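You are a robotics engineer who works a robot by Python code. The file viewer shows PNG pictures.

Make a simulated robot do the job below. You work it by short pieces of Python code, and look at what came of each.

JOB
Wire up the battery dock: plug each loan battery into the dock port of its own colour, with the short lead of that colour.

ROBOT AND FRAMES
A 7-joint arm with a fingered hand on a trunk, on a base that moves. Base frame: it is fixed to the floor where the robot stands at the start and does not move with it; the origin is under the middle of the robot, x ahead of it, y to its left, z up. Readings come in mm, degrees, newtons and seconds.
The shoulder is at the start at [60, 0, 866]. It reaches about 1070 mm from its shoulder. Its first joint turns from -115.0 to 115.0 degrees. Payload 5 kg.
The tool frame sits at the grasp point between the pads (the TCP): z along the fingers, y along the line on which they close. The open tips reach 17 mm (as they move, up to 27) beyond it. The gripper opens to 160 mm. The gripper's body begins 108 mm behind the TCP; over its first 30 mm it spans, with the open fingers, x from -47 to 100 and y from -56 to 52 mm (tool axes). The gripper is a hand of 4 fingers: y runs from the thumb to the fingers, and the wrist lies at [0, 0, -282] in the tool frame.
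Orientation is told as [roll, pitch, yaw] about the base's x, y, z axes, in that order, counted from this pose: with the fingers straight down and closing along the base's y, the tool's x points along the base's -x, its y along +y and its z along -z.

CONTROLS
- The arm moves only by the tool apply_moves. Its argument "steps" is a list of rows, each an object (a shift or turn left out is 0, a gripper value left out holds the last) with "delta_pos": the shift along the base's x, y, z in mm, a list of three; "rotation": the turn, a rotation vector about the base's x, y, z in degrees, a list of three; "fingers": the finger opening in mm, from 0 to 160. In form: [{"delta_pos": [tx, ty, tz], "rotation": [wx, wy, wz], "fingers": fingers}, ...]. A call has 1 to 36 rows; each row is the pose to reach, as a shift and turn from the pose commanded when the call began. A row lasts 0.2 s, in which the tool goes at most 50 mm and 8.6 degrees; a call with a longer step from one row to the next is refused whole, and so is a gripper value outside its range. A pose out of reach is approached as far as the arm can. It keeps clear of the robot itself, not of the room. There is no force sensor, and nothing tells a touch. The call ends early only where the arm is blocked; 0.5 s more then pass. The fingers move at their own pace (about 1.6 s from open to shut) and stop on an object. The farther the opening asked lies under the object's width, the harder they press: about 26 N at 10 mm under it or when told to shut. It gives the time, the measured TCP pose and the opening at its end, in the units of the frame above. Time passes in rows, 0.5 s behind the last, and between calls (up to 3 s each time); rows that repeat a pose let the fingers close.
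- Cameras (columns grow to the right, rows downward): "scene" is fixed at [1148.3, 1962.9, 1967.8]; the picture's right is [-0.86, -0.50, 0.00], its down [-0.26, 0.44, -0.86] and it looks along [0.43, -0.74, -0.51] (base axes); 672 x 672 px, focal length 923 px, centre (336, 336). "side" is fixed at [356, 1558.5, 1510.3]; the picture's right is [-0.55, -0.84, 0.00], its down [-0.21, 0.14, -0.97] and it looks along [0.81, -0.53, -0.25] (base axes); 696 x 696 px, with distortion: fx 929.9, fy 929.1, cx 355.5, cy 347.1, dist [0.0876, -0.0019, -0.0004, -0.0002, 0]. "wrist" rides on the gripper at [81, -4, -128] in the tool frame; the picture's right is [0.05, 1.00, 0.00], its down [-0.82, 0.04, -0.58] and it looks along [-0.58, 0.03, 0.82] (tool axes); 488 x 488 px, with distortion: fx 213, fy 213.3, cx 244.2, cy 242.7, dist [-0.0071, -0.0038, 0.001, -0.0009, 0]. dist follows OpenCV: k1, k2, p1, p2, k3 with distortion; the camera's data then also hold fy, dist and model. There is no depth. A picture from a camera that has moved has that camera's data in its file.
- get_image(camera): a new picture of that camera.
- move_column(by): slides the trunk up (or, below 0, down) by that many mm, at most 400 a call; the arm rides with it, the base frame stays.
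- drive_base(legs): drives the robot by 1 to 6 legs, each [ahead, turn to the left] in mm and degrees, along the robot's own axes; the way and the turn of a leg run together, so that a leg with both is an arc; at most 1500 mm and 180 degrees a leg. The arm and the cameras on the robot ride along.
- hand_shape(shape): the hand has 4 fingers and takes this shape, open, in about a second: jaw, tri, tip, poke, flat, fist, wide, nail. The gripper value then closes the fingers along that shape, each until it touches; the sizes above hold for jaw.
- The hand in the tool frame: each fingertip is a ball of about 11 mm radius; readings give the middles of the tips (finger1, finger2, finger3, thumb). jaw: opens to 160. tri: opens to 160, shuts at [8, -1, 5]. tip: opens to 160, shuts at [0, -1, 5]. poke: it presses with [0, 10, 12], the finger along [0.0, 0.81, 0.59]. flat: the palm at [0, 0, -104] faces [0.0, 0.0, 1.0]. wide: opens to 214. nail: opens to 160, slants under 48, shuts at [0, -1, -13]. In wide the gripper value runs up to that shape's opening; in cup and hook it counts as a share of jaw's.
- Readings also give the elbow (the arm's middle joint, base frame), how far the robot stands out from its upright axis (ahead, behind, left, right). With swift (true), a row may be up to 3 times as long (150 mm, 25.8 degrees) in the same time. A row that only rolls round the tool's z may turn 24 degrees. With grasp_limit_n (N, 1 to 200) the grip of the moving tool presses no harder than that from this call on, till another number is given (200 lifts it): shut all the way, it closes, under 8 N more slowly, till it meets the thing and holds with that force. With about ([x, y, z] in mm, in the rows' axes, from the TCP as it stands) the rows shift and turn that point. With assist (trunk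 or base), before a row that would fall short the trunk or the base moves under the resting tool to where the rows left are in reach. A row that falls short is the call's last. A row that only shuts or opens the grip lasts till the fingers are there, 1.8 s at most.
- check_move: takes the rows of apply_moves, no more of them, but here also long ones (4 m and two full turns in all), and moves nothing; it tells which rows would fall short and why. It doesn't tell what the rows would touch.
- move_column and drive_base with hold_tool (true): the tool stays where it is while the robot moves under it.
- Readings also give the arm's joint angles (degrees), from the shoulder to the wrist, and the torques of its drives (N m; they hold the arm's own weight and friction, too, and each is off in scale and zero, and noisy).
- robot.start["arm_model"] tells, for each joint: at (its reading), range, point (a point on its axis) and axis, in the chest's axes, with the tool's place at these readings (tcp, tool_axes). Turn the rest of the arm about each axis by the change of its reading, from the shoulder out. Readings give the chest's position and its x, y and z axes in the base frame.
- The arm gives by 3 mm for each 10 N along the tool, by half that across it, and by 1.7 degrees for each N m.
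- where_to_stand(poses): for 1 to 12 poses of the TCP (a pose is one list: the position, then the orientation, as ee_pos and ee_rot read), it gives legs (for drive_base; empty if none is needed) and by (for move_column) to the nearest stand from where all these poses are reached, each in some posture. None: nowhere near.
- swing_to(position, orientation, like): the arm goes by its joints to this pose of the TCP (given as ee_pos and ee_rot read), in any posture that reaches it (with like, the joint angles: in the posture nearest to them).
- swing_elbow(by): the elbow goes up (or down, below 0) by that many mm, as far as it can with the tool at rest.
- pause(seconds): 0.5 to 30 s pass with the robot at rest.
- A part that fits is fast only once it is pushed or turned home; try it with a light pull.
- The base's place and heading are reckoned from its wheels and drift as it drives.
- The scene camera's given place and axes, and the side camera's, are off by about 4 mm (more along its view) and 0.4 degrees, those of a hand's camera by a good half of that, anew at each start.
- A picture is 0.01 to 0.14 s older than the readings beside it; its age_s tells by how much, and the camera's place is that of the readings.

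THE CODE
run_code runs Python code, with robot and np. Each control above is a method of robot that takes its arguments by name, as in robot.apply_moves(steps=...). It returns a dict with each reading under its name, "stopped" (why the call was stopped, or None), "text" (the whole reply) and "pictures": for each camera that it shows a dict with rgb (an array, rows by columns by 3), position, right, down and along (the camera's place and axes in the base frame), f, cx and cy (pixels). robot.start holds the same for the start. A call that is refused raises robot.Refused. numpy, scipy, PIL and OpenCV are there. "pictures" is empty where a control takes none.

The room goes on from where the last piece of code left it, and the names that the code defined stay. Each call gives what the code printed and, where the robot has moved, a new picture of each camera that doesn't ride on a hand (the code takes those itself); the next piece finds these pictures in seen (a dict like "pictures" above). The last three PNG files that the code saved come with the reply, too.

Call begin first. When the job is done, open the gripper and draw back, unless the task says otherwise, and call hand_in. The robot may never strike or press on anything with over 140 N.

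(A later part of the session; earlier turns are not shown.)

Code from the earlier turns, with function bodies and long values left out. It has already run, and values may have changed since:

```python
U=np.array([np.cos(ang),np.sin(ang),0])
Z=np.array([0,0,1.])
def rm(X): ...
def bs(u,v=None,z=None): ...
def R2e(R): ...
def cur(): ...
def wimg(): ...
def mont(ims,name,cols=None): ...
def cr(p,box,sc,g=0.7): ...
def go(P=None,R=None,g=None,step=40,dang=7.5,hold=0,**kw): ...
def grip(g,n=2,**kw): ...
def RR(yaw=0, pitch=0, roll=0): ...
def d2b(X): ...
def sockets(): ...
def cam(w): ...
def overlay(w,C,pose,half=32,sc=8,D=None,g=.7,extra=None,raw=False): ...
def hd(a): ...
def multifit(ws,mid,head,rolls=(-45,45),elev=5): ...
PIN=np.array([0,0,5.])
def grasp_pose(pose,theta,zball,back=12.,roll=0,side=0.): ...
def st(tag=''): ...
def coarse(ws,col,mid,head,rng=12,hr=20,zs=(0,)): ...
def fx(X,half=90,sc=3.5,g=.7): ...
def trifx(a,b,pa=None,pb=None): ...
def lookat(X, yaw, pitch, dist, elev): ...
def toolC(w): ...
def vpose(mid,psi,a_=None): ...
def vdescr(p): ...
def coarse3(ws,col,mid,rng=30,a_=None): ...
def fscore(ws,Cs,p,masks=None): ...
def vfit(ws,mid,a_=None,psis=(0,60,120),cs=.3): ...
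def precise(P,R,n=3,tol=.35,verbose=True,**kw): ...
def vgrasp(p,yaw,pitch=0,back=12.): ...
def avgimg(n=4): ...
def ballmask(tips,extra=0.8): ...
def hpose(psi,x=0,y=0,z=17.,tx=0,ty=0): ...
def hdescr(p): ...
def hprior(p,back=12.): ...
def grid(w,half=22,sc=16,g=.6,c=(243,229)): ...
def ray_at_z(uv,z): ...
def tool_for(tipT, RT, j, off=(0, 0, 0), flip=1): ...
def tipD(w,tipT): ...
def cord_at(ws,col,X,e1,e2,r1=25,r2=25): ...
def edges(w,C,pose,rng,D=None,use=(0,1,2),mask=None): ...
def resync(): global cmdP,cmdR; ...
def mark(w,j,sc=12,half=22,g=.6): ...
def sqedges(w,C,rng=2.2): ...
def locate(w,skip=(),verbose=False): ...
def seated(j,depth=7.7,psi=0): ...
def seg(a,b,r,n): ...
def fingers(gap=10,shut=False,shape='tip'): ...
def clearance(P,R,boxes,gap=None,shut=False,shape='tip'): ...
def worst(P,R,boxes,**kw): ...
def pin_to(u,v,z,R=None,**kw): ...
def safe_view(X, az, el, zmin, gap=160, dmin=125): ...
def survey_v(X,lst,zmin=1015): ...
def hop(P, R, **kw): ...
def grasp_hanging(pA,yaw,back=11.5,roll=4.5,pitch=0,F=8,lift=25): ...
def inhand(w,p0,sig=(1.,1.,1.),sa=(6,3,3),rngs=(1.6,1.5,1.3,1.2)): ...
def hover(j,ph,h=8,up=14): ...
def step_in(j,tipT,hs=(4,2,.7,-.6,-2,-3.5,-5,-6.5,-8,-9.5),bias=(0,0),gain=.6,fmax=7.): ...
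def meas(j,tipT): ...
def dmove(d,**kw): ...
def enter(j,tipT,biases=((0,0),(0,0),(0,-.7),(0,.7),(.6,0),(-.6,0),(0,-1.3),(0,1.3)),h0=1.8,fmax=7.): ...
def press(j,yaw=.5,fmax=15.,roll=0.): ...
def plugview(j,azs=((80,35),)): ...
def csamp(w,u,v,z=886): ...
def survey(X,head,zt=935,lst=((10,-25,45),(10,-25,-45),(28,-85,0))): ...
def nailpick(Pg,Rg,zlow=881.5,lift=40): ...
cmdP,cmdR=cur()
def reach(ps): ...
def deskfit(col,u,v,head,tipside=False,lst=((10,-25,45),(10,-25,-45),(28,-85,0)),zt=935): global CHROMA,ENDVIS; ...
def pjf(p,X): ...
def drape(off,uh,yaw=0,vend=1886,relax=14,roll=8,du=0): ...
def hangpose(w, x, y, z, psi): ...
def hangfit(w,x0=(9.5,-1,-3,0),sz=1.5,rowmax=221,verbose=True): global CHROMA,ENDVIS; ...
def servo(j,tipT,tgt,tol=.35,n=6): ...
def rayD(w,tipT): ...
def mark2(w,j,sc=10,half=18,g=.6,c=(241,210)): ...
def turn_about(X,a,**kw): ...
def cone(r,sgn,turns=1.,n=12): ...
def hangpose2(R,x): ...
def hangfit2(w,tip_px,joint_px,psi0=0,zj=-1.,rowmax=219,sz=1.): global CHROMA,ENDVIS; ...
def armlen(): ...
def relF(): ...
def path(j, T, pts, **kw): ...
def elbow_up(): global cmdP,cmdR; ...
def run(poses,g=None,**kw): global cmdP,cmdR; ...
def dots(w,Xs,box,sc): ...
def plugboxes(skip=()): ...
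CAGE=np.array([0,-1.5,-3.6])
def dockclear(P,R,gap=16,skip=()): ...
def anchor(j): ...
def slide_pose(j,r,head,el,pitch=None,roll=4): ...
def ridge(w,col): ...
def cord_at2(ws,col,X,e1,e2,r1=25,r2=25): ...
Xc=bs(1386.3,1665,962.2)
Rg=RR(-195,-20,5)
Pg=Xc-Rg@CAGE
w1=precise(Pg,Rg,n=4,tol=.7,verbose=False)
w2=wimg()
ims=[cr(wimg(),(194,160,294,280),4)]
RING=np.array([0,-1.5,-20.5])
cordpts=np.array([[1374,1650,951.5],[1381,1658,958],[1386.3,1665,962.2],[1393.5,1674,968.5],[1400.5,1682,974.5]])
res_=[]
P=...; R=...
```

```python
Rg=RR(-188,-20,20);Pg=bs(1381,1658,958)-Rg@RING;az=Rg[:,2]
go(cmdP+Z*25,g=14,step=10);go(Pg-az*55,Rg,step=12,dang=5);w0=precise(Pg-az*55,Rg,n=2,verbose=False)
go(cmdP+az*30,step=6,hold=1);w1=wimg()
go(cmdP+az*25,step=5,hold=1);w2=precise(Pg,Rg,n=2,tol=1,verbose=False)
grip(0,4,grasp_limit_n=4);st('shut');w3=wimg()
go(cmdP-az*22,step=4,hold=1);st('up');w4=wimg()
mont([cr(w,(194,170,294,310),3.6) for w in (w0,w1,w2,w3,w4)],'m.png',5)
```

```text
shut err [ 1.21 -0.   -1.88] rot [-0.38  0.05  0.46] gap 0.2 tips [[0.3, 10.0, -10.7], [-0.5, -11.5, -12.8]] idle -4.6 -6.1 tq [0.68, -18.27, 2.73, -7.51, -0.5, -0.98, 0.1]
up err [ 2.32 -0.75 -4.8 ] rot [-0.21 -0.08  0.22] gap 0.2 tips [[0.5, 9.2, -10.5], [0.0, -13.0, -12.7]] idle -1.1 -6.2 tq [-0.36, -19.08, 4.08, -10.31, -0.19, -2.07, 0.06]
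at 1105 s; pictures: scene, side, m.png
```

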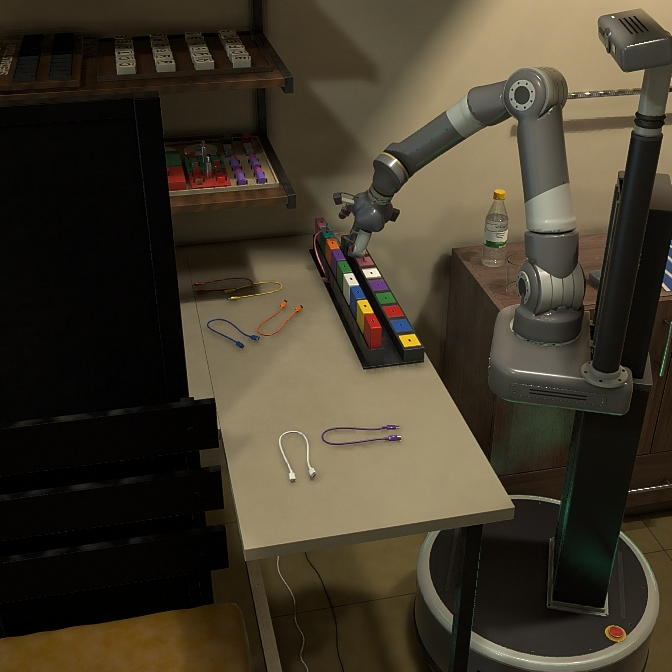

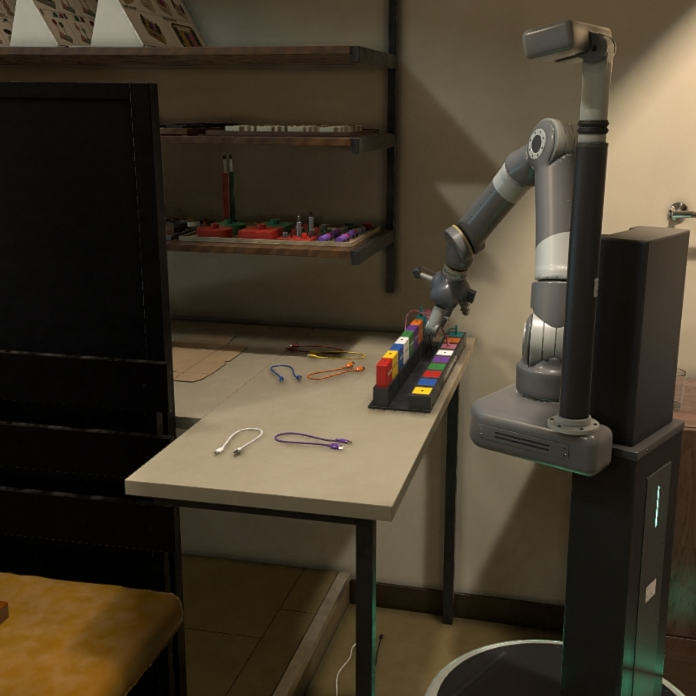

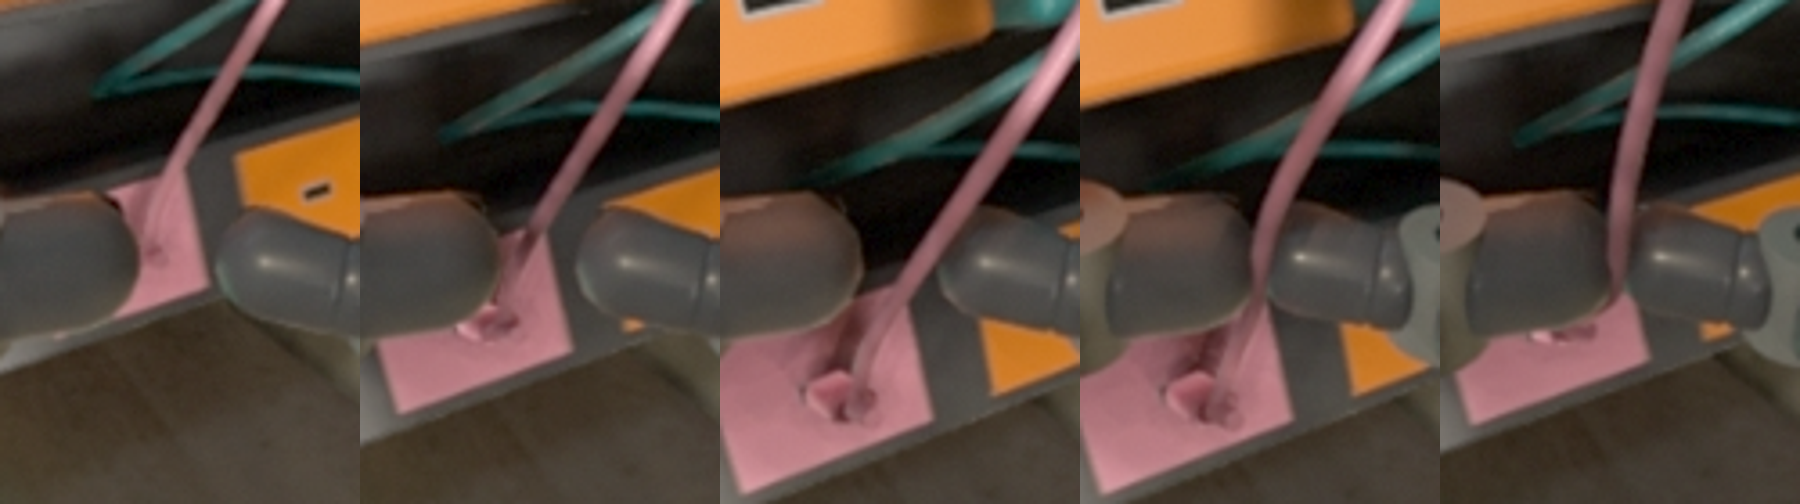

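```python
go(cmdP+az*22,step=5,hold=1);grip(14,3,grasp_limit_n=200)
Pn=Pg+az*7+Rg[:,1]*1.5;c_=dockclear(Pn,Rg,gap=14);print(c_);assert min(x[1] for x in c_)>4
go(cmdP+az*7+Rg[:,1]*1.5,step=4,hold=1);w2=wimg()
grip(0,4,grasp_limit_n=4);st('shut');w3=wimg()
go(cmdP-az*12,step=4,hold=1);st('up');w4=wimg()
mont([cr(w,(194,170,294,310),3.6) for w in (w2,w3,w4)],'m.png',5)
```

```text
(('holder', 9.7, [0, -39, -13]), ('plug8', 9.9, [-30, 100, 4]), ('shelf1', 102.8, [88, -4, -137]))
shut err [ 1.84 -0.15 -1.48] rot [-0.21 -0.08  0.22] gap 0.3 tips [[0.4, 6.8, -9.5], [-0.7, -10.9, -13.5]] idle -11.2 -10.3 tq [0.67, -18.67, 3.02, -7.61, -0.45, -0.92, 0.04]
up err [ 0.35  1.39 -2.28] rot [-0.24 -0.11  0.01] gap 0.3 tips [[0.4, 6.8, -9.5], [-0.7, -10.9, -13.5]] idle -1.3 -0.8 tq [0.49, -17.77, 2.56, -7.84, -0.44, -0.87, 0.08]
at 1112 s; pictures: scene, side, m.png
```

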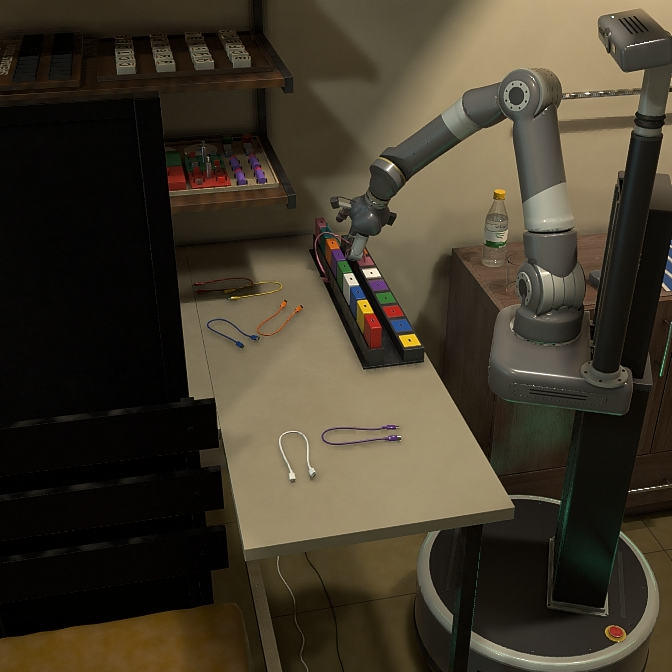

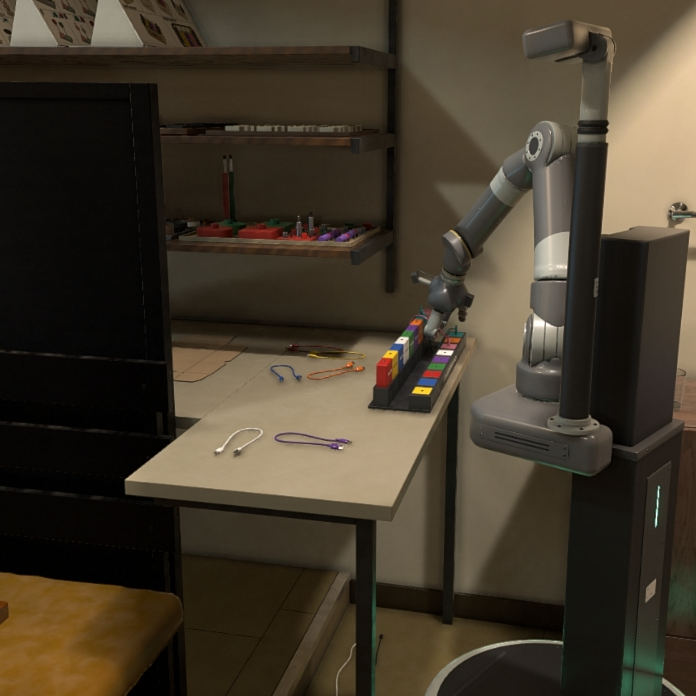

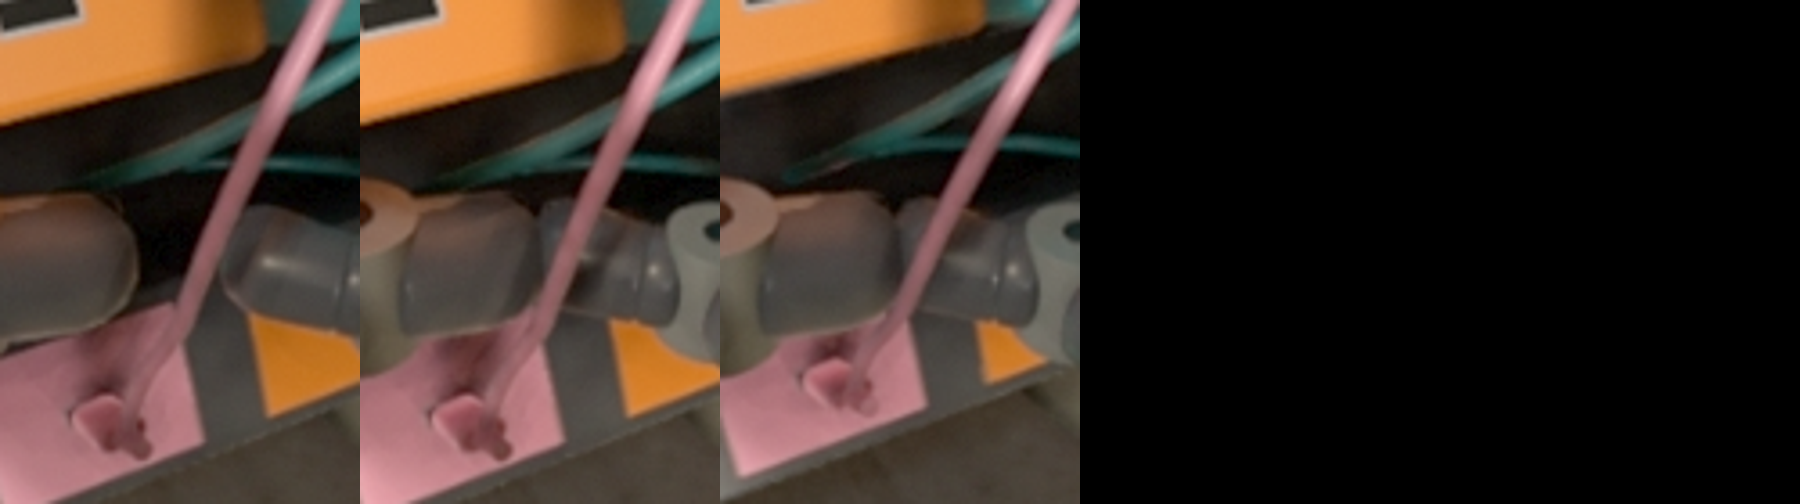

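```python
RING=np.array([0,-1.5,-21.5])
def slide_pose(j,r,head,el,pitch=None,roll=4):
    pitch=-min(el-12,28) if pitch is None else pitch
    R=RR(head+180-90-360,pitch,roll);X=anchor(j)+r*(hd(head)*np.cos(np.radians(el))+Z*np.sin(np.radians(el)))
    return X-R@RING,R
ims=[]
for r_,h_,e_,ro in ((65,75,58,16),(100,82,58,10),(150,115,52,6),(200,148,44,4)):
    P,R=slide_pose(6,r_,h_,e_,roll=ro);c_=dockclear(P,R,gap=2);print(rm(P),c_);assert min(x[1] for x in c_)>5
    go(P,R,step=5,dang=3,hold=1);st();w=wimg();ims.append(cr(w,(164,100,324,340),2.5))
    if np.linalg.norm(cur()[0]-cmdP)>4.5:break
mont(ims,'m.png');mont(fx(bs(1300,1700,1000),half=60,sc=5),'f.png')
```

```text
[1387.73 1665.35  973.33] (('bats', 9.0, [0, -33, -13]), ('bats', 9.0, [0, -33, -13]), ('shelf1', 108.4, [88, -4, -137]))
 err [ 1.54  1.71 -1.73] rot [-0.25  0.07  0.11] gap 0.3 tips [[0.4, 6.8, -9.5], [-0.7, -10.9, -13.5]] idle -1.3 -0.8 tq [0.99, -16.58, 3.24, -7.74, -0.27, -1.13, 0.04]
[1383.14 1686.28 1002.43] (('bats', 15.6, [0, -33, -13]), ('bats', 15.6, [0, -33, -13]), ('shelf1', 95.3, [88, -4, -137]))
 err [ 1.16  0.55 -1.03] rot [-0.23 -0.27  0.4 ] gap 0.3 tips [[0.4, 6.8, -9.5], [-0.7, -10.9, -13.5]] idle -1.3 -0.8 tq [0.95, -15.77, 4.58, -8.36, 0.2, -0.82, 0.01]
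[1329.39 1719.11 1035.55] (('plug16', 42.9, [-30, 124, -14]), ('plug16', 24.5, [-30, 100, 4]), ('shelf1', 63.8, [30, 110, -25]))
 err [ 2.12 -1.1  -1.25] rot [-0.19 -0.12  0.17] gap 0.3 tips [[0.4, 6.8, -9.5], [-0.7, -10.9, -13.5]] idle -1.3 -0.8 tq [0.39, -18.03, 7.6, -7.56, 1.41, -0.28, 0.13]
[1240.32 1708.89 1056.18] (('bats', 71.5, [0, -19, -2]), ('bats', 71.5, [0, -19, -2]), ('shelf1', 31.4, [30, 97, -36]))
 err [ 1.22 -1.61 -1.78] rot [ 0.06 -0.22  0.25] gap 0.3 tips [[0.4, 6.8, -9.5], [-0.7, -10.9, -13.5]] idle -1.3 -0.8 tq [1.05, -17.99, 8.27, -6.75, 1.58, 0.43, 0.07]
at 1125 s; pictures: scene, side, m.png, f.png
```

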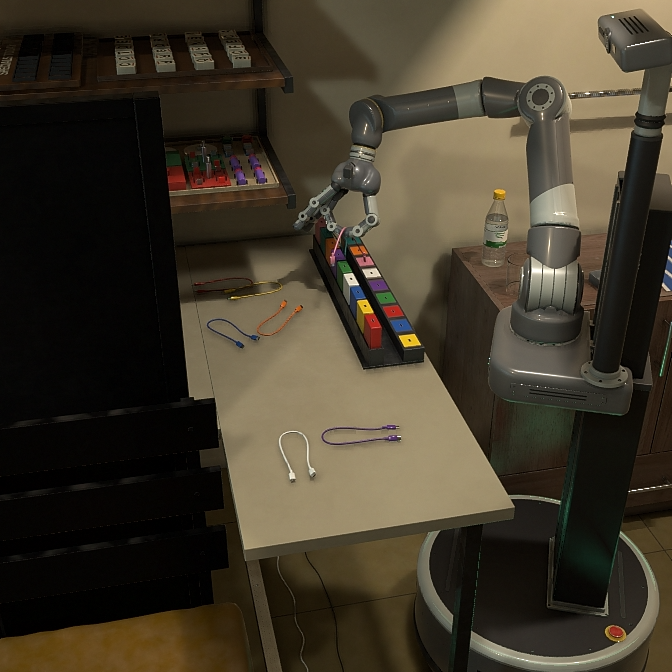

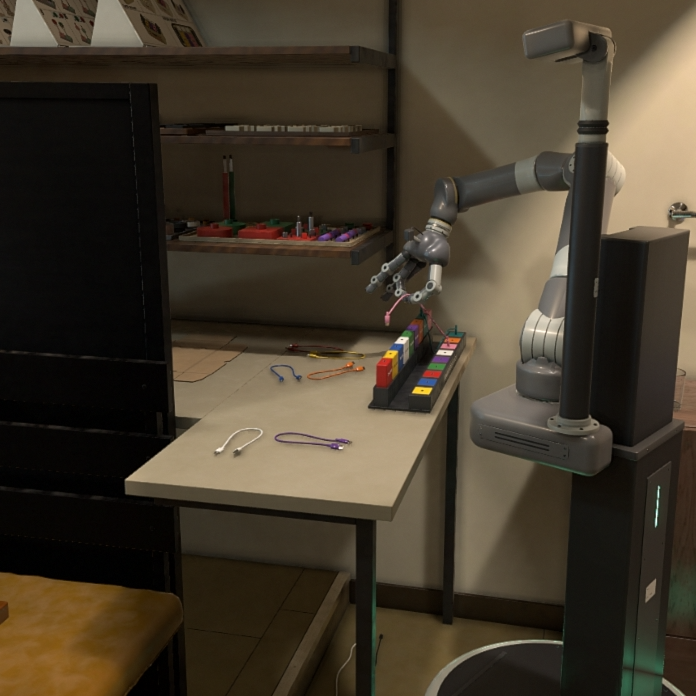

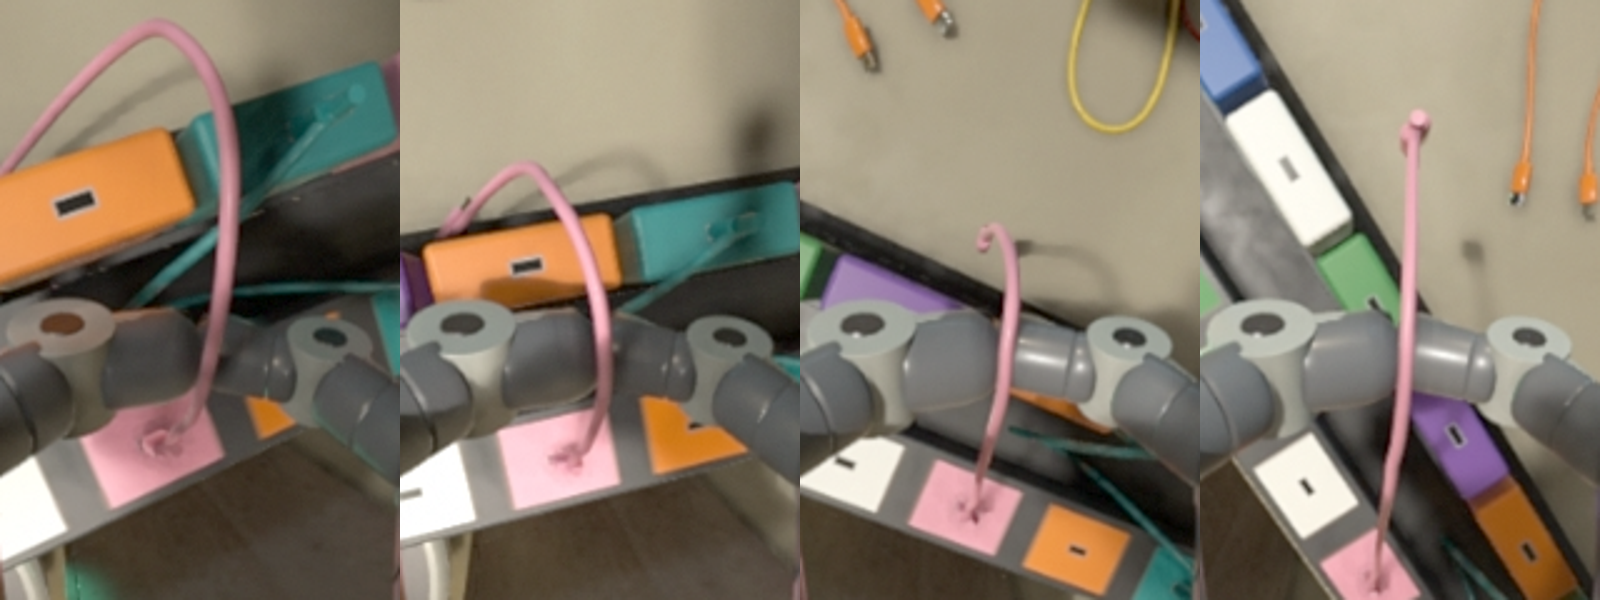

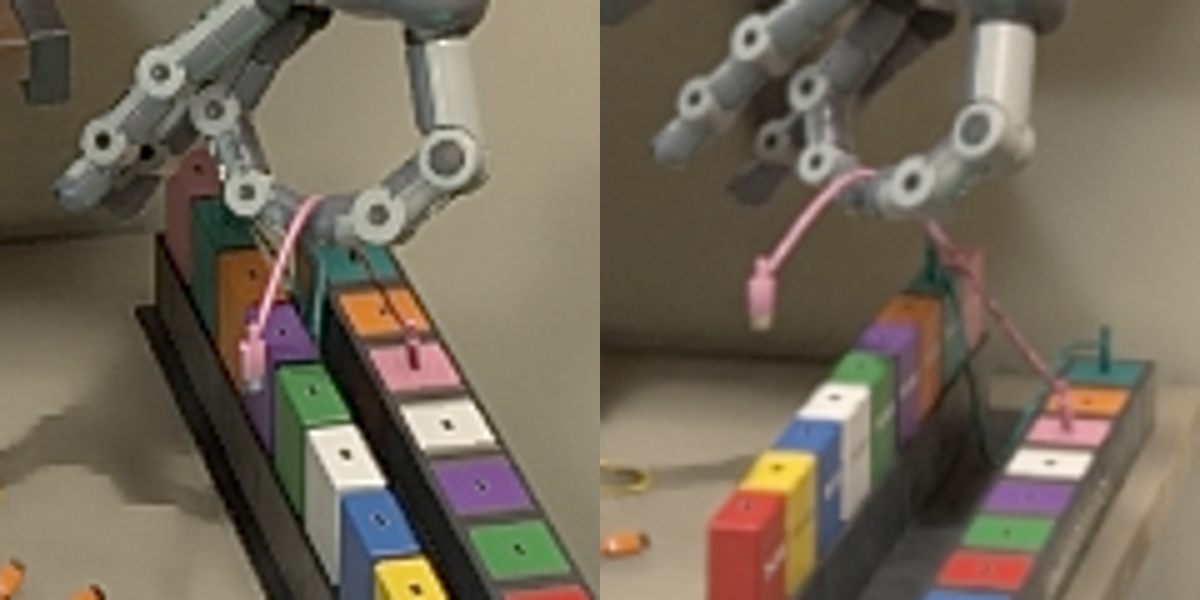

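```python
ims=[]
for r_,h_,e_,pi in ((225,157,32,-15),(245,160,24,-5)):
    P,R=slide_pose(6,r_,h_,e_,pitch=pi,roll=2);c_=dockclear(P,R,gap=2);print(rm(P),c_);assert min(x[1] for x in c_)>5
    go(P,R,step=5,dang=3,hold=2);st();w=wimg();locate(w);ims.append(cr(w,(184,150,304,290),4))
mont(ims+fx(bs(1150,1700,1010),half=40,sc=7),'m.png')
```

```text
[1189.37 1703.6  1034.62] (('bats', 51.3, [0, -19, -2]), ('bats', 51.3, [0, -19, -2]), ('shelf1', 53.2, [30, 84, -47]))
 err [0.85 0.6  0.08] rot [-0.23 -0.3   0.09] gap 0.3 tips [[0.4, 6.8, -9.5], [-0.7, -10.9, -13.5]] idle -1.3 -0.8 tq [0.79, -14.08, 6.25, -7.4, 0.73, 0.24, 0.14]
[1157.93 1704.11 1014.39] (('bats', 31.5, [0, -19, -2]), ('bats', 31.5, [0, -19, -2]), ('shelf1', 79.4, [-20, 26, -125]))
 err [ 1.67 -0.54 -2.19] rot [ 0.09 -0.1   0.1 ] gap 0.3 tips [[0.4, 6.8, -9.5], [-0.7, -10.9, -13.5]] idle -1.3 -0.8 tq [0.78, -10.83, 4.9, -7.99, 0.23, 0.02, 0.09]
at 1131 s; pictures: scene, side
```

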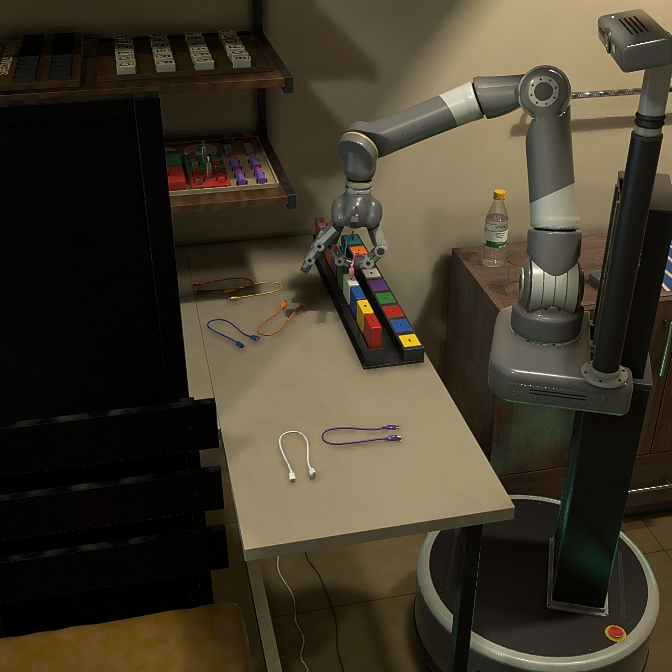

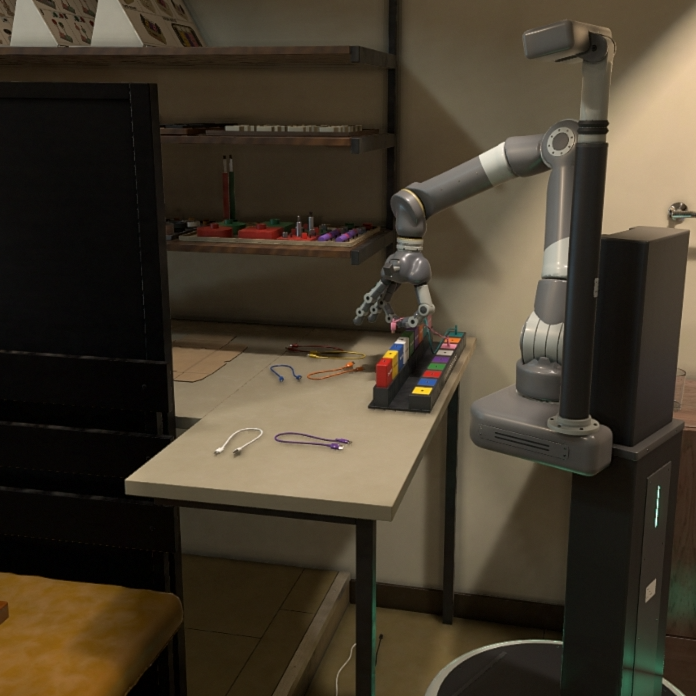

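```python
_mont=mont
def mont(ims,name,cols=None):
    w_=max(i.shape[1] for i in ims);cols=min(cols or len(ims),max(1,1990//w_));_mont(ims,name,cols)
mont([cr(w,(184,150,304,290),4)]+fx(bs(1150,1700,1010),half=40,sc=7),'m.png')
```

```text
at 1131 s; pictures: m.png
```

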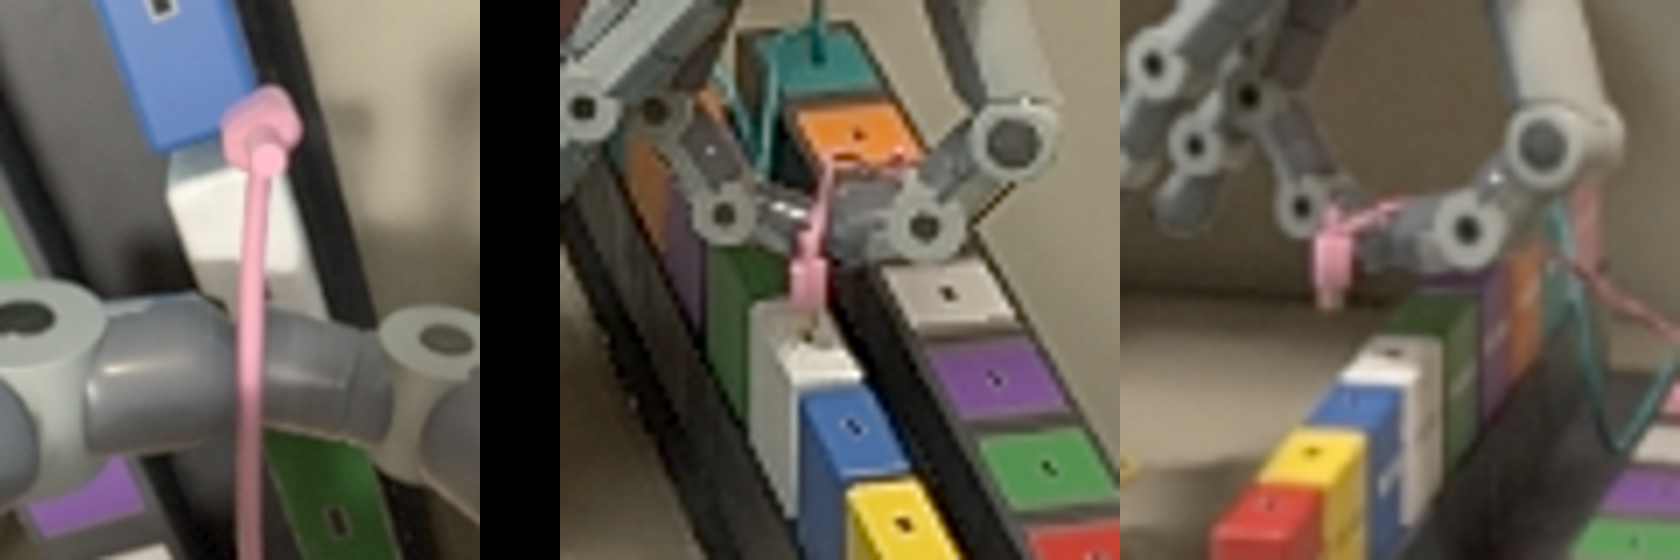

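```python
print(ray_at_z((250,183),-15))
S11=rm(d2b(sockets()[11]));print(S11)
Rg=RR(-106,0,2)
def ringr(P,R): return np.linalg.norm(P+R@RING-anchor(6))
P=bs(1127,S11[1]-1,996);print(ringr(P,Rg),dockclear(P,Rg,gap=5))
go(P,Rg,step=4,dang=3,hold=2);w=precise(P,Rg,n=2,verbose=False);st();ims=[cr(w,(194,170,294,290),4)]
go(cmdP-Z*15.3-U*2.5,step=3,hold=2);st();w=wimg();ims.append(cr(w,(194,170,294,290),4))
grip(5,5,grasp_limit_n=200);st();w=wimg();ims.append(cr(w,(194,170,294,290),4))
mont(ims,'m.png');mont(fx(bs(1130,1700,990),half=40,sc=7),'f.png')
```

```text
[ 41.31   1.71 -15.  ]
[1104.53 1706.55  980.69]
267.9042938237192 (('bats', 14.4, [0, -20, -2]), ('bats', 13.8, [0, -19, -2]), ('shelf1', 93.5, [-20, 26, -145]))
 err [ 1.91 -0.38 -2.11] rot [-0.06 -0.2   0.34] gap 0.3 tips [[-0.5, 7.4, -11.2], [0.1, -9.0, -13.3]] idle -5.1 -4.2 tq [0.62, -8.98, 3.72, -7.72, -0.25, -0.03, 0.08]
 err [1.92 0.03 0.49] rot [-0.06 -0.2   0.34] gap 0.3 tips [[-0.5, 7.4, -11.2], [0.1, -9.0, -13.3]] idle -5.1 -4.2 tq [1.0, -10.18, 4.21, -7.42, -0.1, -0.23, 0.09]
 err [2.06 0.17 0.49] rot [-0.06 -0.2   0.34] gap 5.0 tips [[-0.2, 13.5, -11.7], [0.7, -14.9, -13.5]] idle -14.4 -15.4 tq [0.57, -9.72, 3.85, -7.16, -0.24, -0.13, 0.12]
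at 1140 s; pictures: scene, side, m.png, f.png
```

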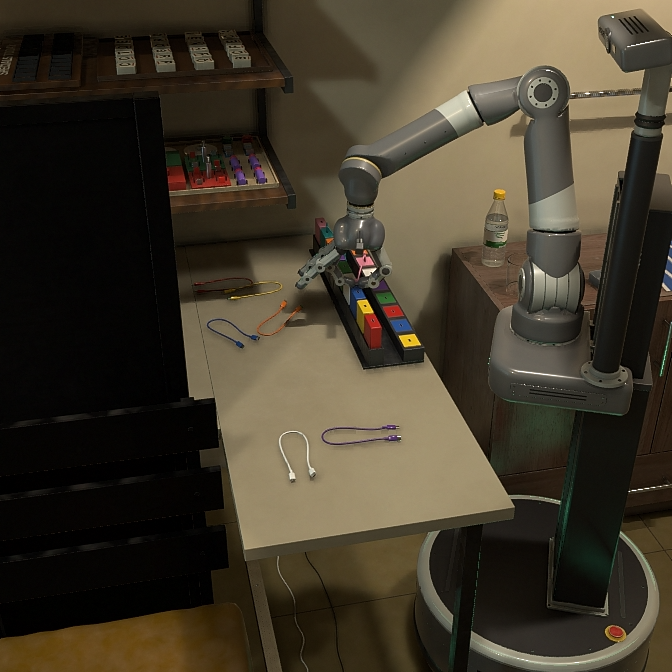

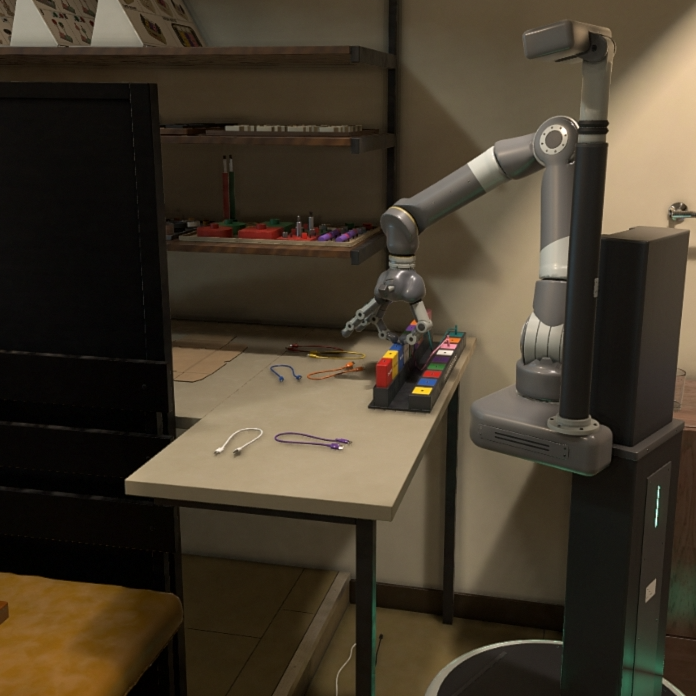

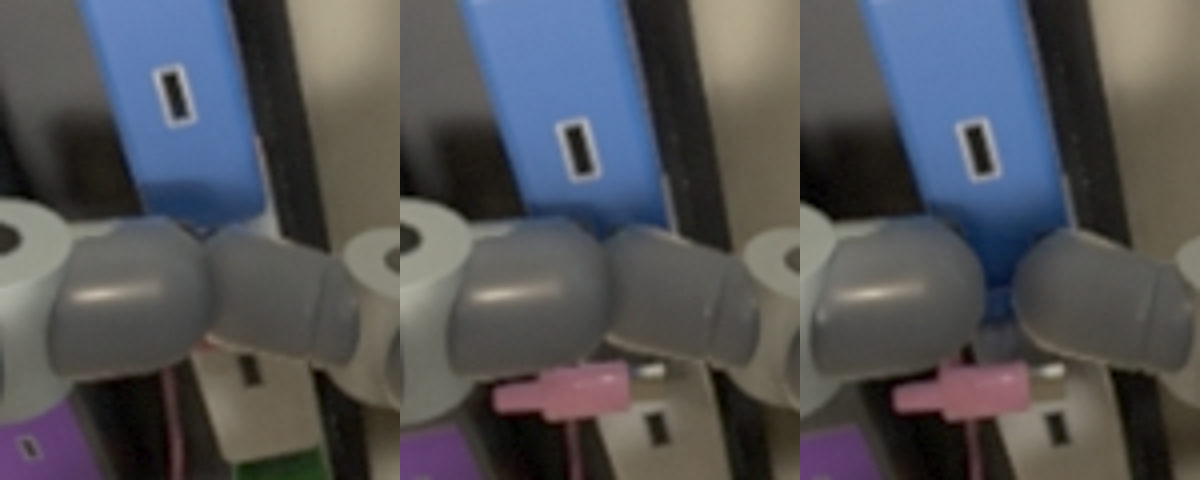

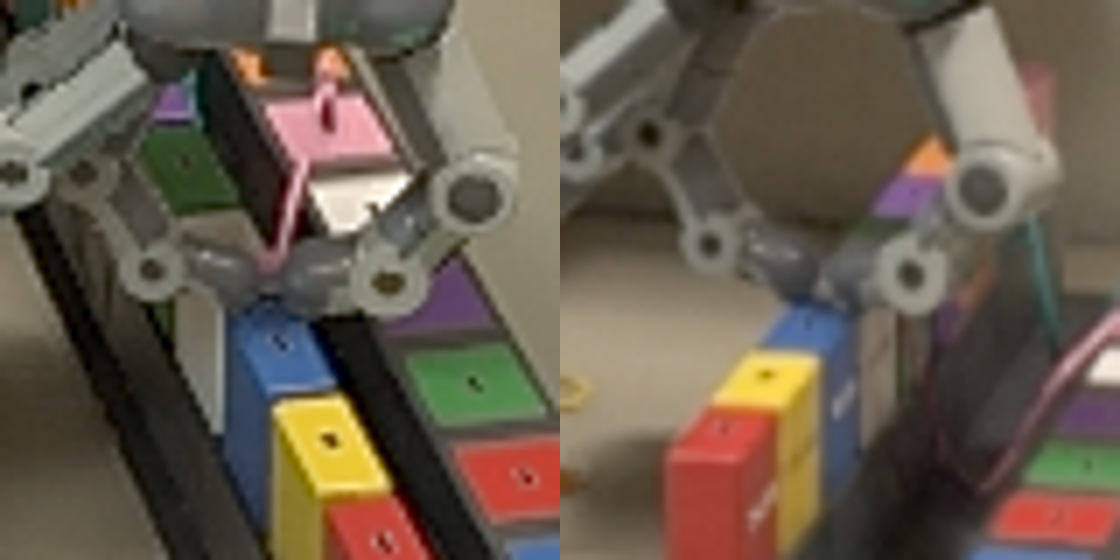

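```python
go(cmdP+Z*6-U*8,step=4);go(cmdP+Z*45-U*10,step=10);grip(18,2)
ws=[]
for u_,v_,ya,pi in ((1130,1700,-60,10),(1120,1690,-15,15),(1200,1690,-5,15)):
    hop(bs(u_,v_,1035),RR(ya,pi,3),g=18);w=wimg();locate(w);ws.append(w)
X=bs(1158,1690,985)
mont([overlay(w,cam(w),vpose(X,0),half=50,sc=5,raw=True) for w in ws],'m.png');mont(fx(bs(1200,1680,950),half=45,sc=7),'f.png')
```

```text
at 1148 s; pictures: scene, side, m.png, f.png
```

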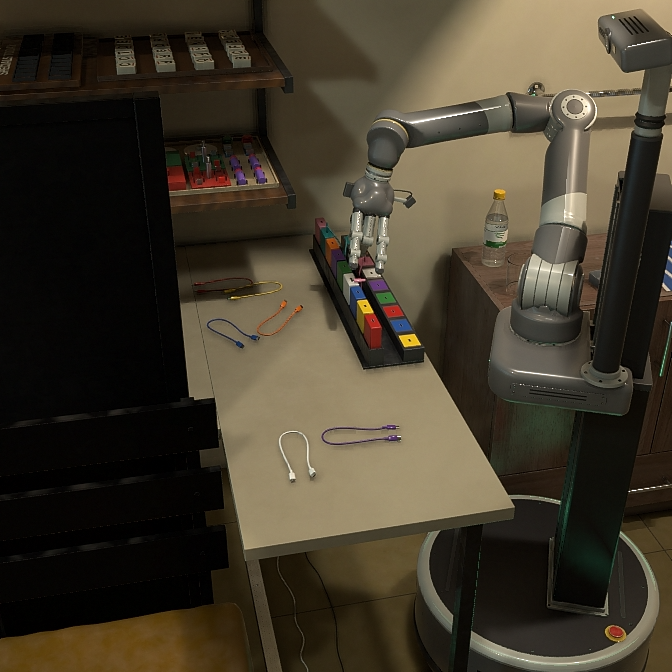

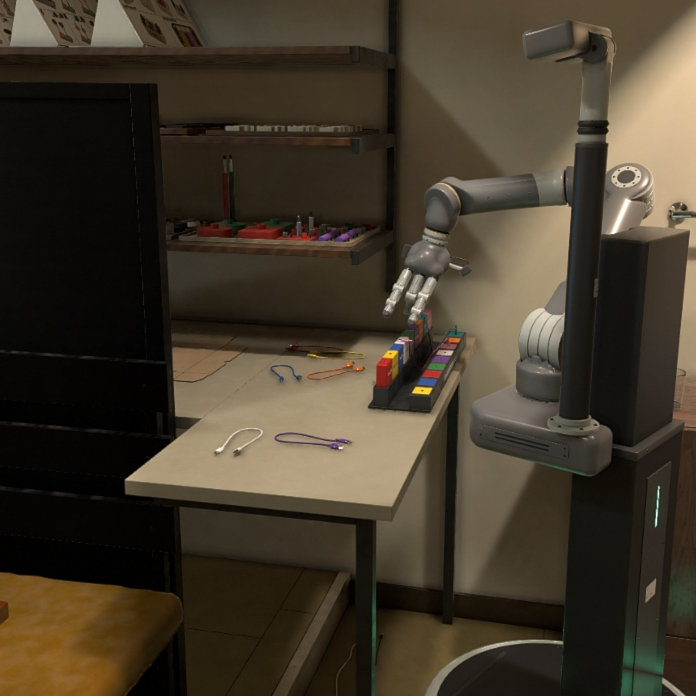

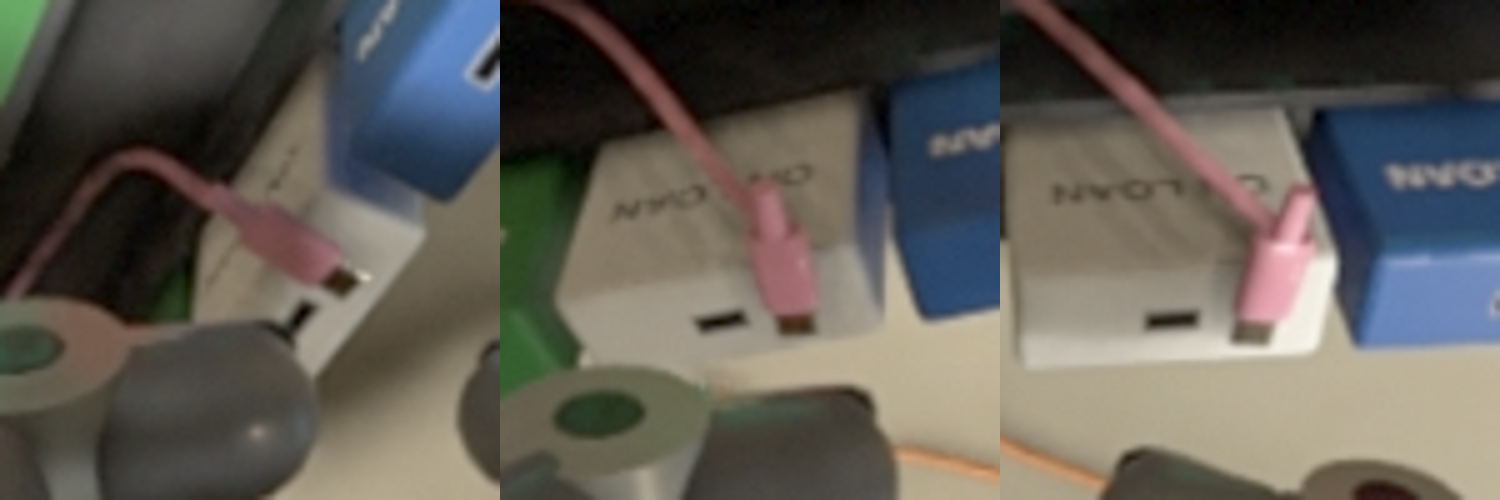

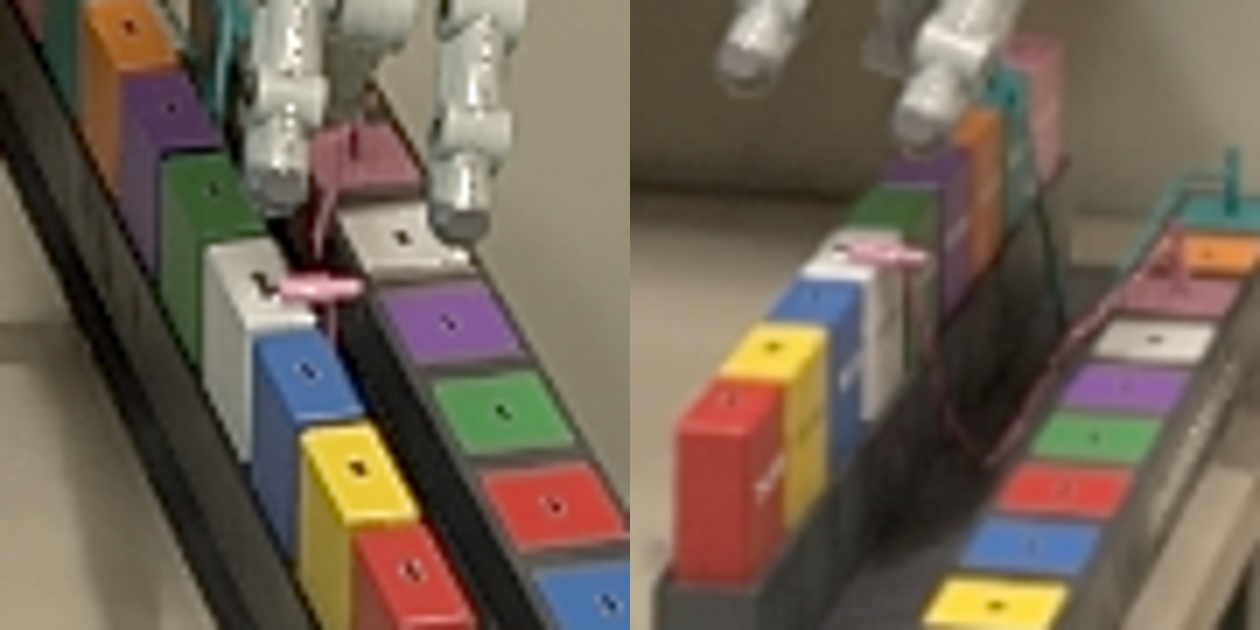

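```python
ENDVIS=False;CHROMA=True
m,h=coarse(ws,'pink',bs(1155,1702,985),90,rng=8,zs=(-2,0,2))
p,C=multifit(ws,m,h,rolls=(0,),elev=0)
mont([overlay(w,c,p,half=26,sc=5) for w,c in zip(ws,C)],'fit.png')
Pg,Rg=grasp_pose(p,0,990.,back=7,roll=2);Pg=Pg+Rg@PIN;Pg[2]=980.7;print(rm(Pg),R2e(Rg)-[0,0,42.9],dockclear(Pg+Z*3,Rg,gap=20))
assert np.linalg.norm(rm(Pg)[:2]-[1155,1703])<6
go(Pg+Z*40,Rg,g=20);go(Pg+Z*15,step=10,hold=1);w0=precise(Pg+Z*15,Rg,n=3,tol=.6,verbose=False)
go(cmdP-Z*15.5,step=4,hold=1);w1=wimg()
grip(0,4,grasp_limit_n=5);st('shut');w2=wimg()
go(cmdP+Z*20,step=4,hold=1);st('up');w3=wimg()
mont([cr(w,(194,170,294,270),4) for w in (w0,w1,w2,w3)],'m.png',4)
```

```text
coarse 0.78 [1155.05 1700.59  983.  ] 80.0
   0 mid [1154.14 1697.63  983.71] head(room) 81.2 elev -3.5 roll -11.5 score 0.720
[1154.31 1698.7   980.7 ] [ 2.    0.   -8.76] (('bats', -0.5, [0, -28, -2]), ('bats', -0.3, [0, -19, -2]), ('shelf1', 79.4, [-52, 0, -137]))
shut err [ 2.7   0.49 -2.2 ] rot [-0.1   0.07  0.17] gap 3.8 tips [[-0.4, 11.4, -12.2], [0.8, -15.9, -14.6]] idle 1.1 -1.0 tq [0.69, -13.81, 7.63, -5.61, 0.03, 0.12, 0.13]
up err [ 1.95 -0.32 -0.7 ] rot [-0.1   0.07  0.17] gap 3.6 tips [[-0.4, 11.4, -12.2], [0.8, -15.9, -14.6]] idle 2.5 2.1 tq [0.69, -14.28, 8.04, -6.01, 0.09, 0.14, 0.14]
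at 1156 s; pictures: scene, side, fit.png, m.png
```

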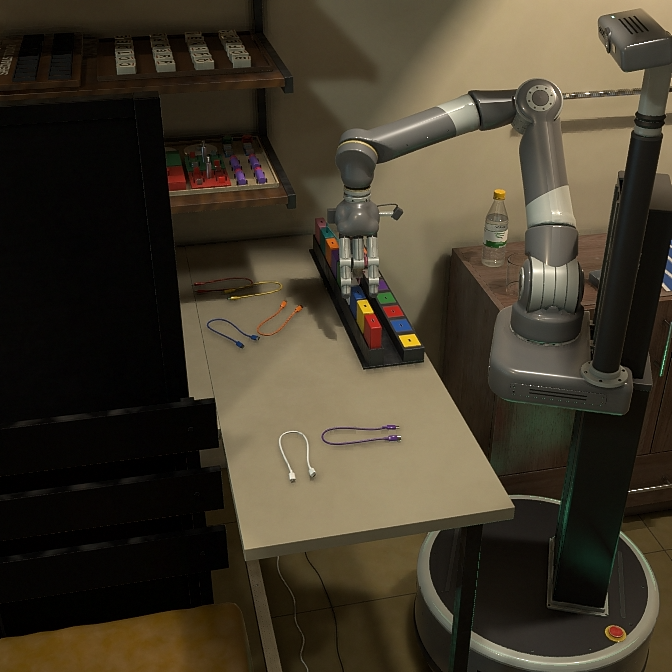

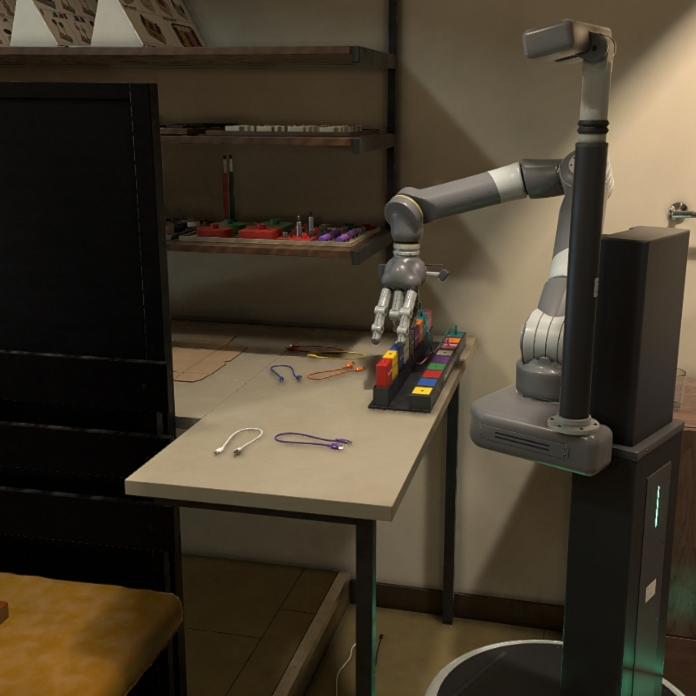

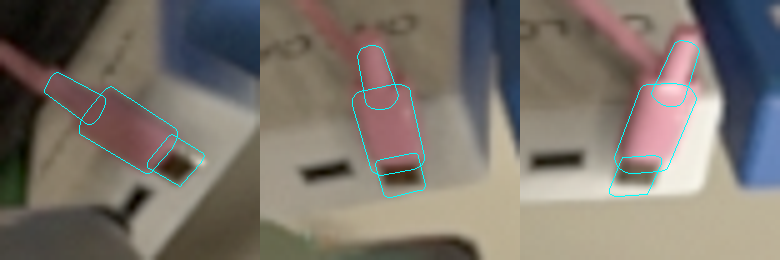

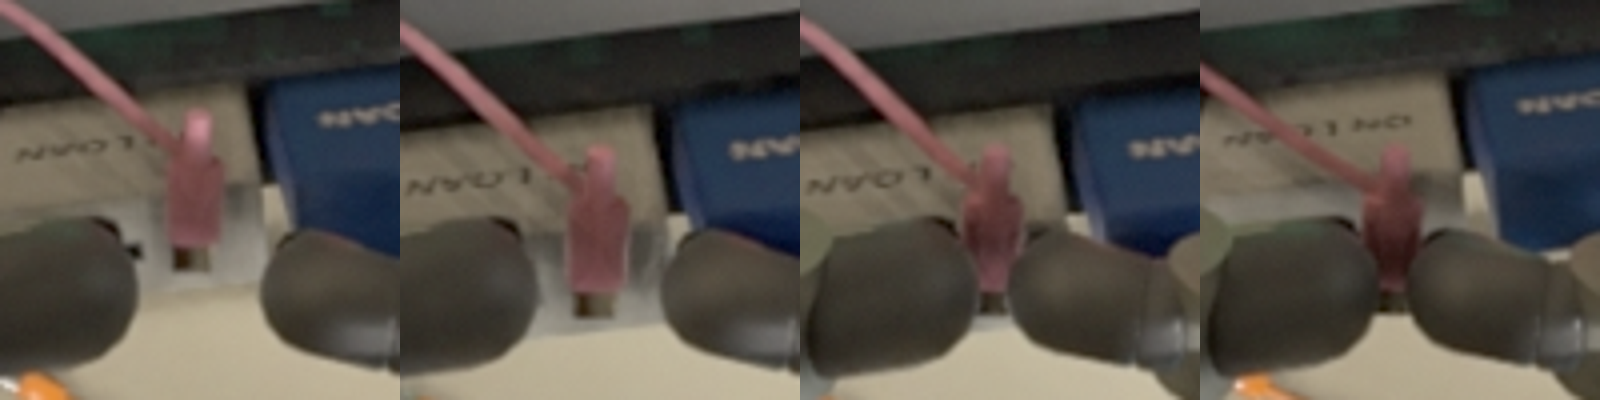

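```python
go(bs(1200,1715,1005),step=6);go(bs(1245,1752,1000),step=6);go(bs(1245,1752,988),step=5,hold=2)
w=wimg();locate(w)
mont([cr(w,(144,70,344,270),3)]+fx(bs(1280,1700,950),half=43,sc=7),'m.png')
```

```text
Traceback (most recent call last):
  File "code162", line 1, in <module>
    go(bs(1200,1715,1005),step=6);go(bs(1245,1752,1000),step=6);go(bs(1245,1752,988),step=5,hold=2)
                                  ~~^^^^^^^^^^^^^^^^^^^^^^^^^^^
  File "code6", line 34, in go
    return run(ps+[ps[-1]]*hold,g,**kw)
  File "code145", line 10, in run
    if d<8: raise RuntimeError(f'too close to {k} {d} {s_} at {rm(P)}')
            ^^^^^^^^^^^^^^^^^^^^^^^^^^^^^^^^^^^^^^^^^^^^^^^^^^^^^^^^^^^
RuntimeError: too close to shelf1 5.3 [-52, 0, -137] at [1240.5 1748.3 1000.5]
at 1158 s; pictures: scene, side
```

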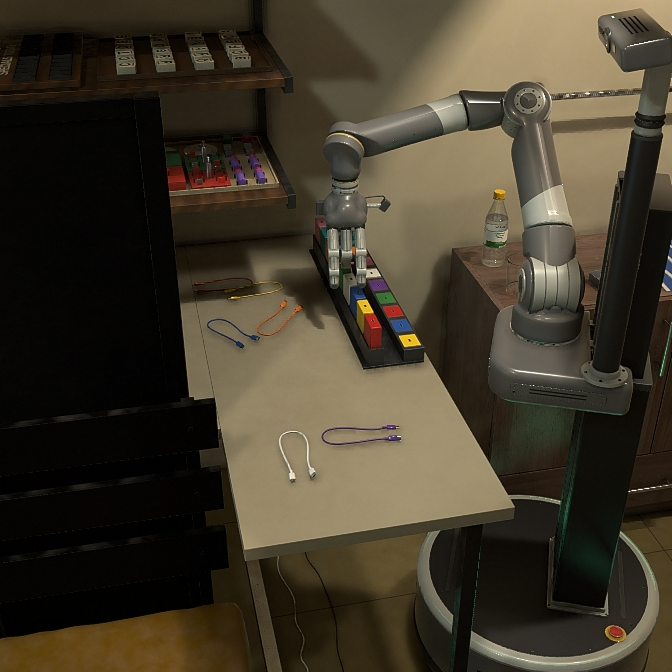

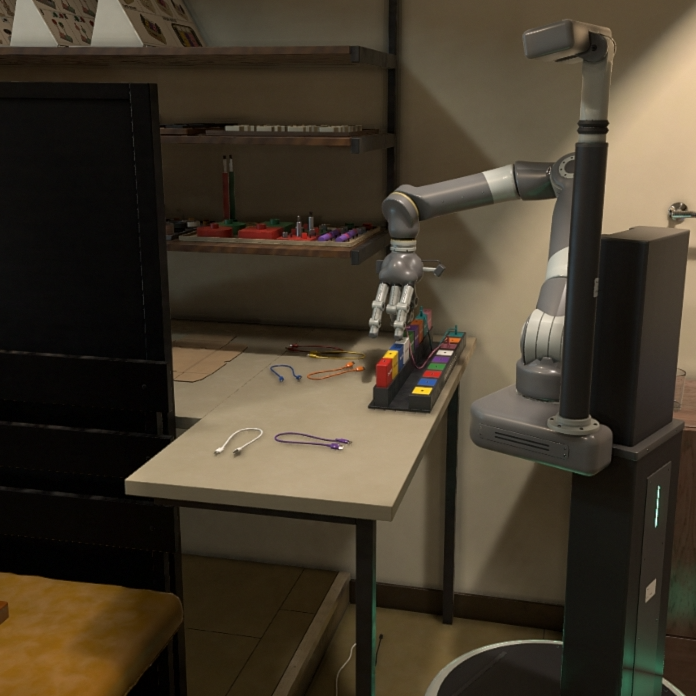

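```python
Rl=RR(-9,14,8)
go(bs(1215,1725,1008),Rl,step=6,dang=4);go(bs(1245,1754,1003),step=6);print(dockclear(bs(1245,1754,990),Rl,gap=22));go(bs(1245,1754,990),step=5,hold=2)
w=wimg();locate(w)
mont([cr(w,(144,70,344,270),3)]+fx(bs(1280,1700,950),half=43,sc=7),'m.png')
```

```text
(('bats', 14.8, [0, -42, -14]), ('bats', 8.2, [30, 100, 4]), ('shelf1', 35.9, [-52, 0, -137]))
at 1162 s; pictures: scene, side, m.png
```

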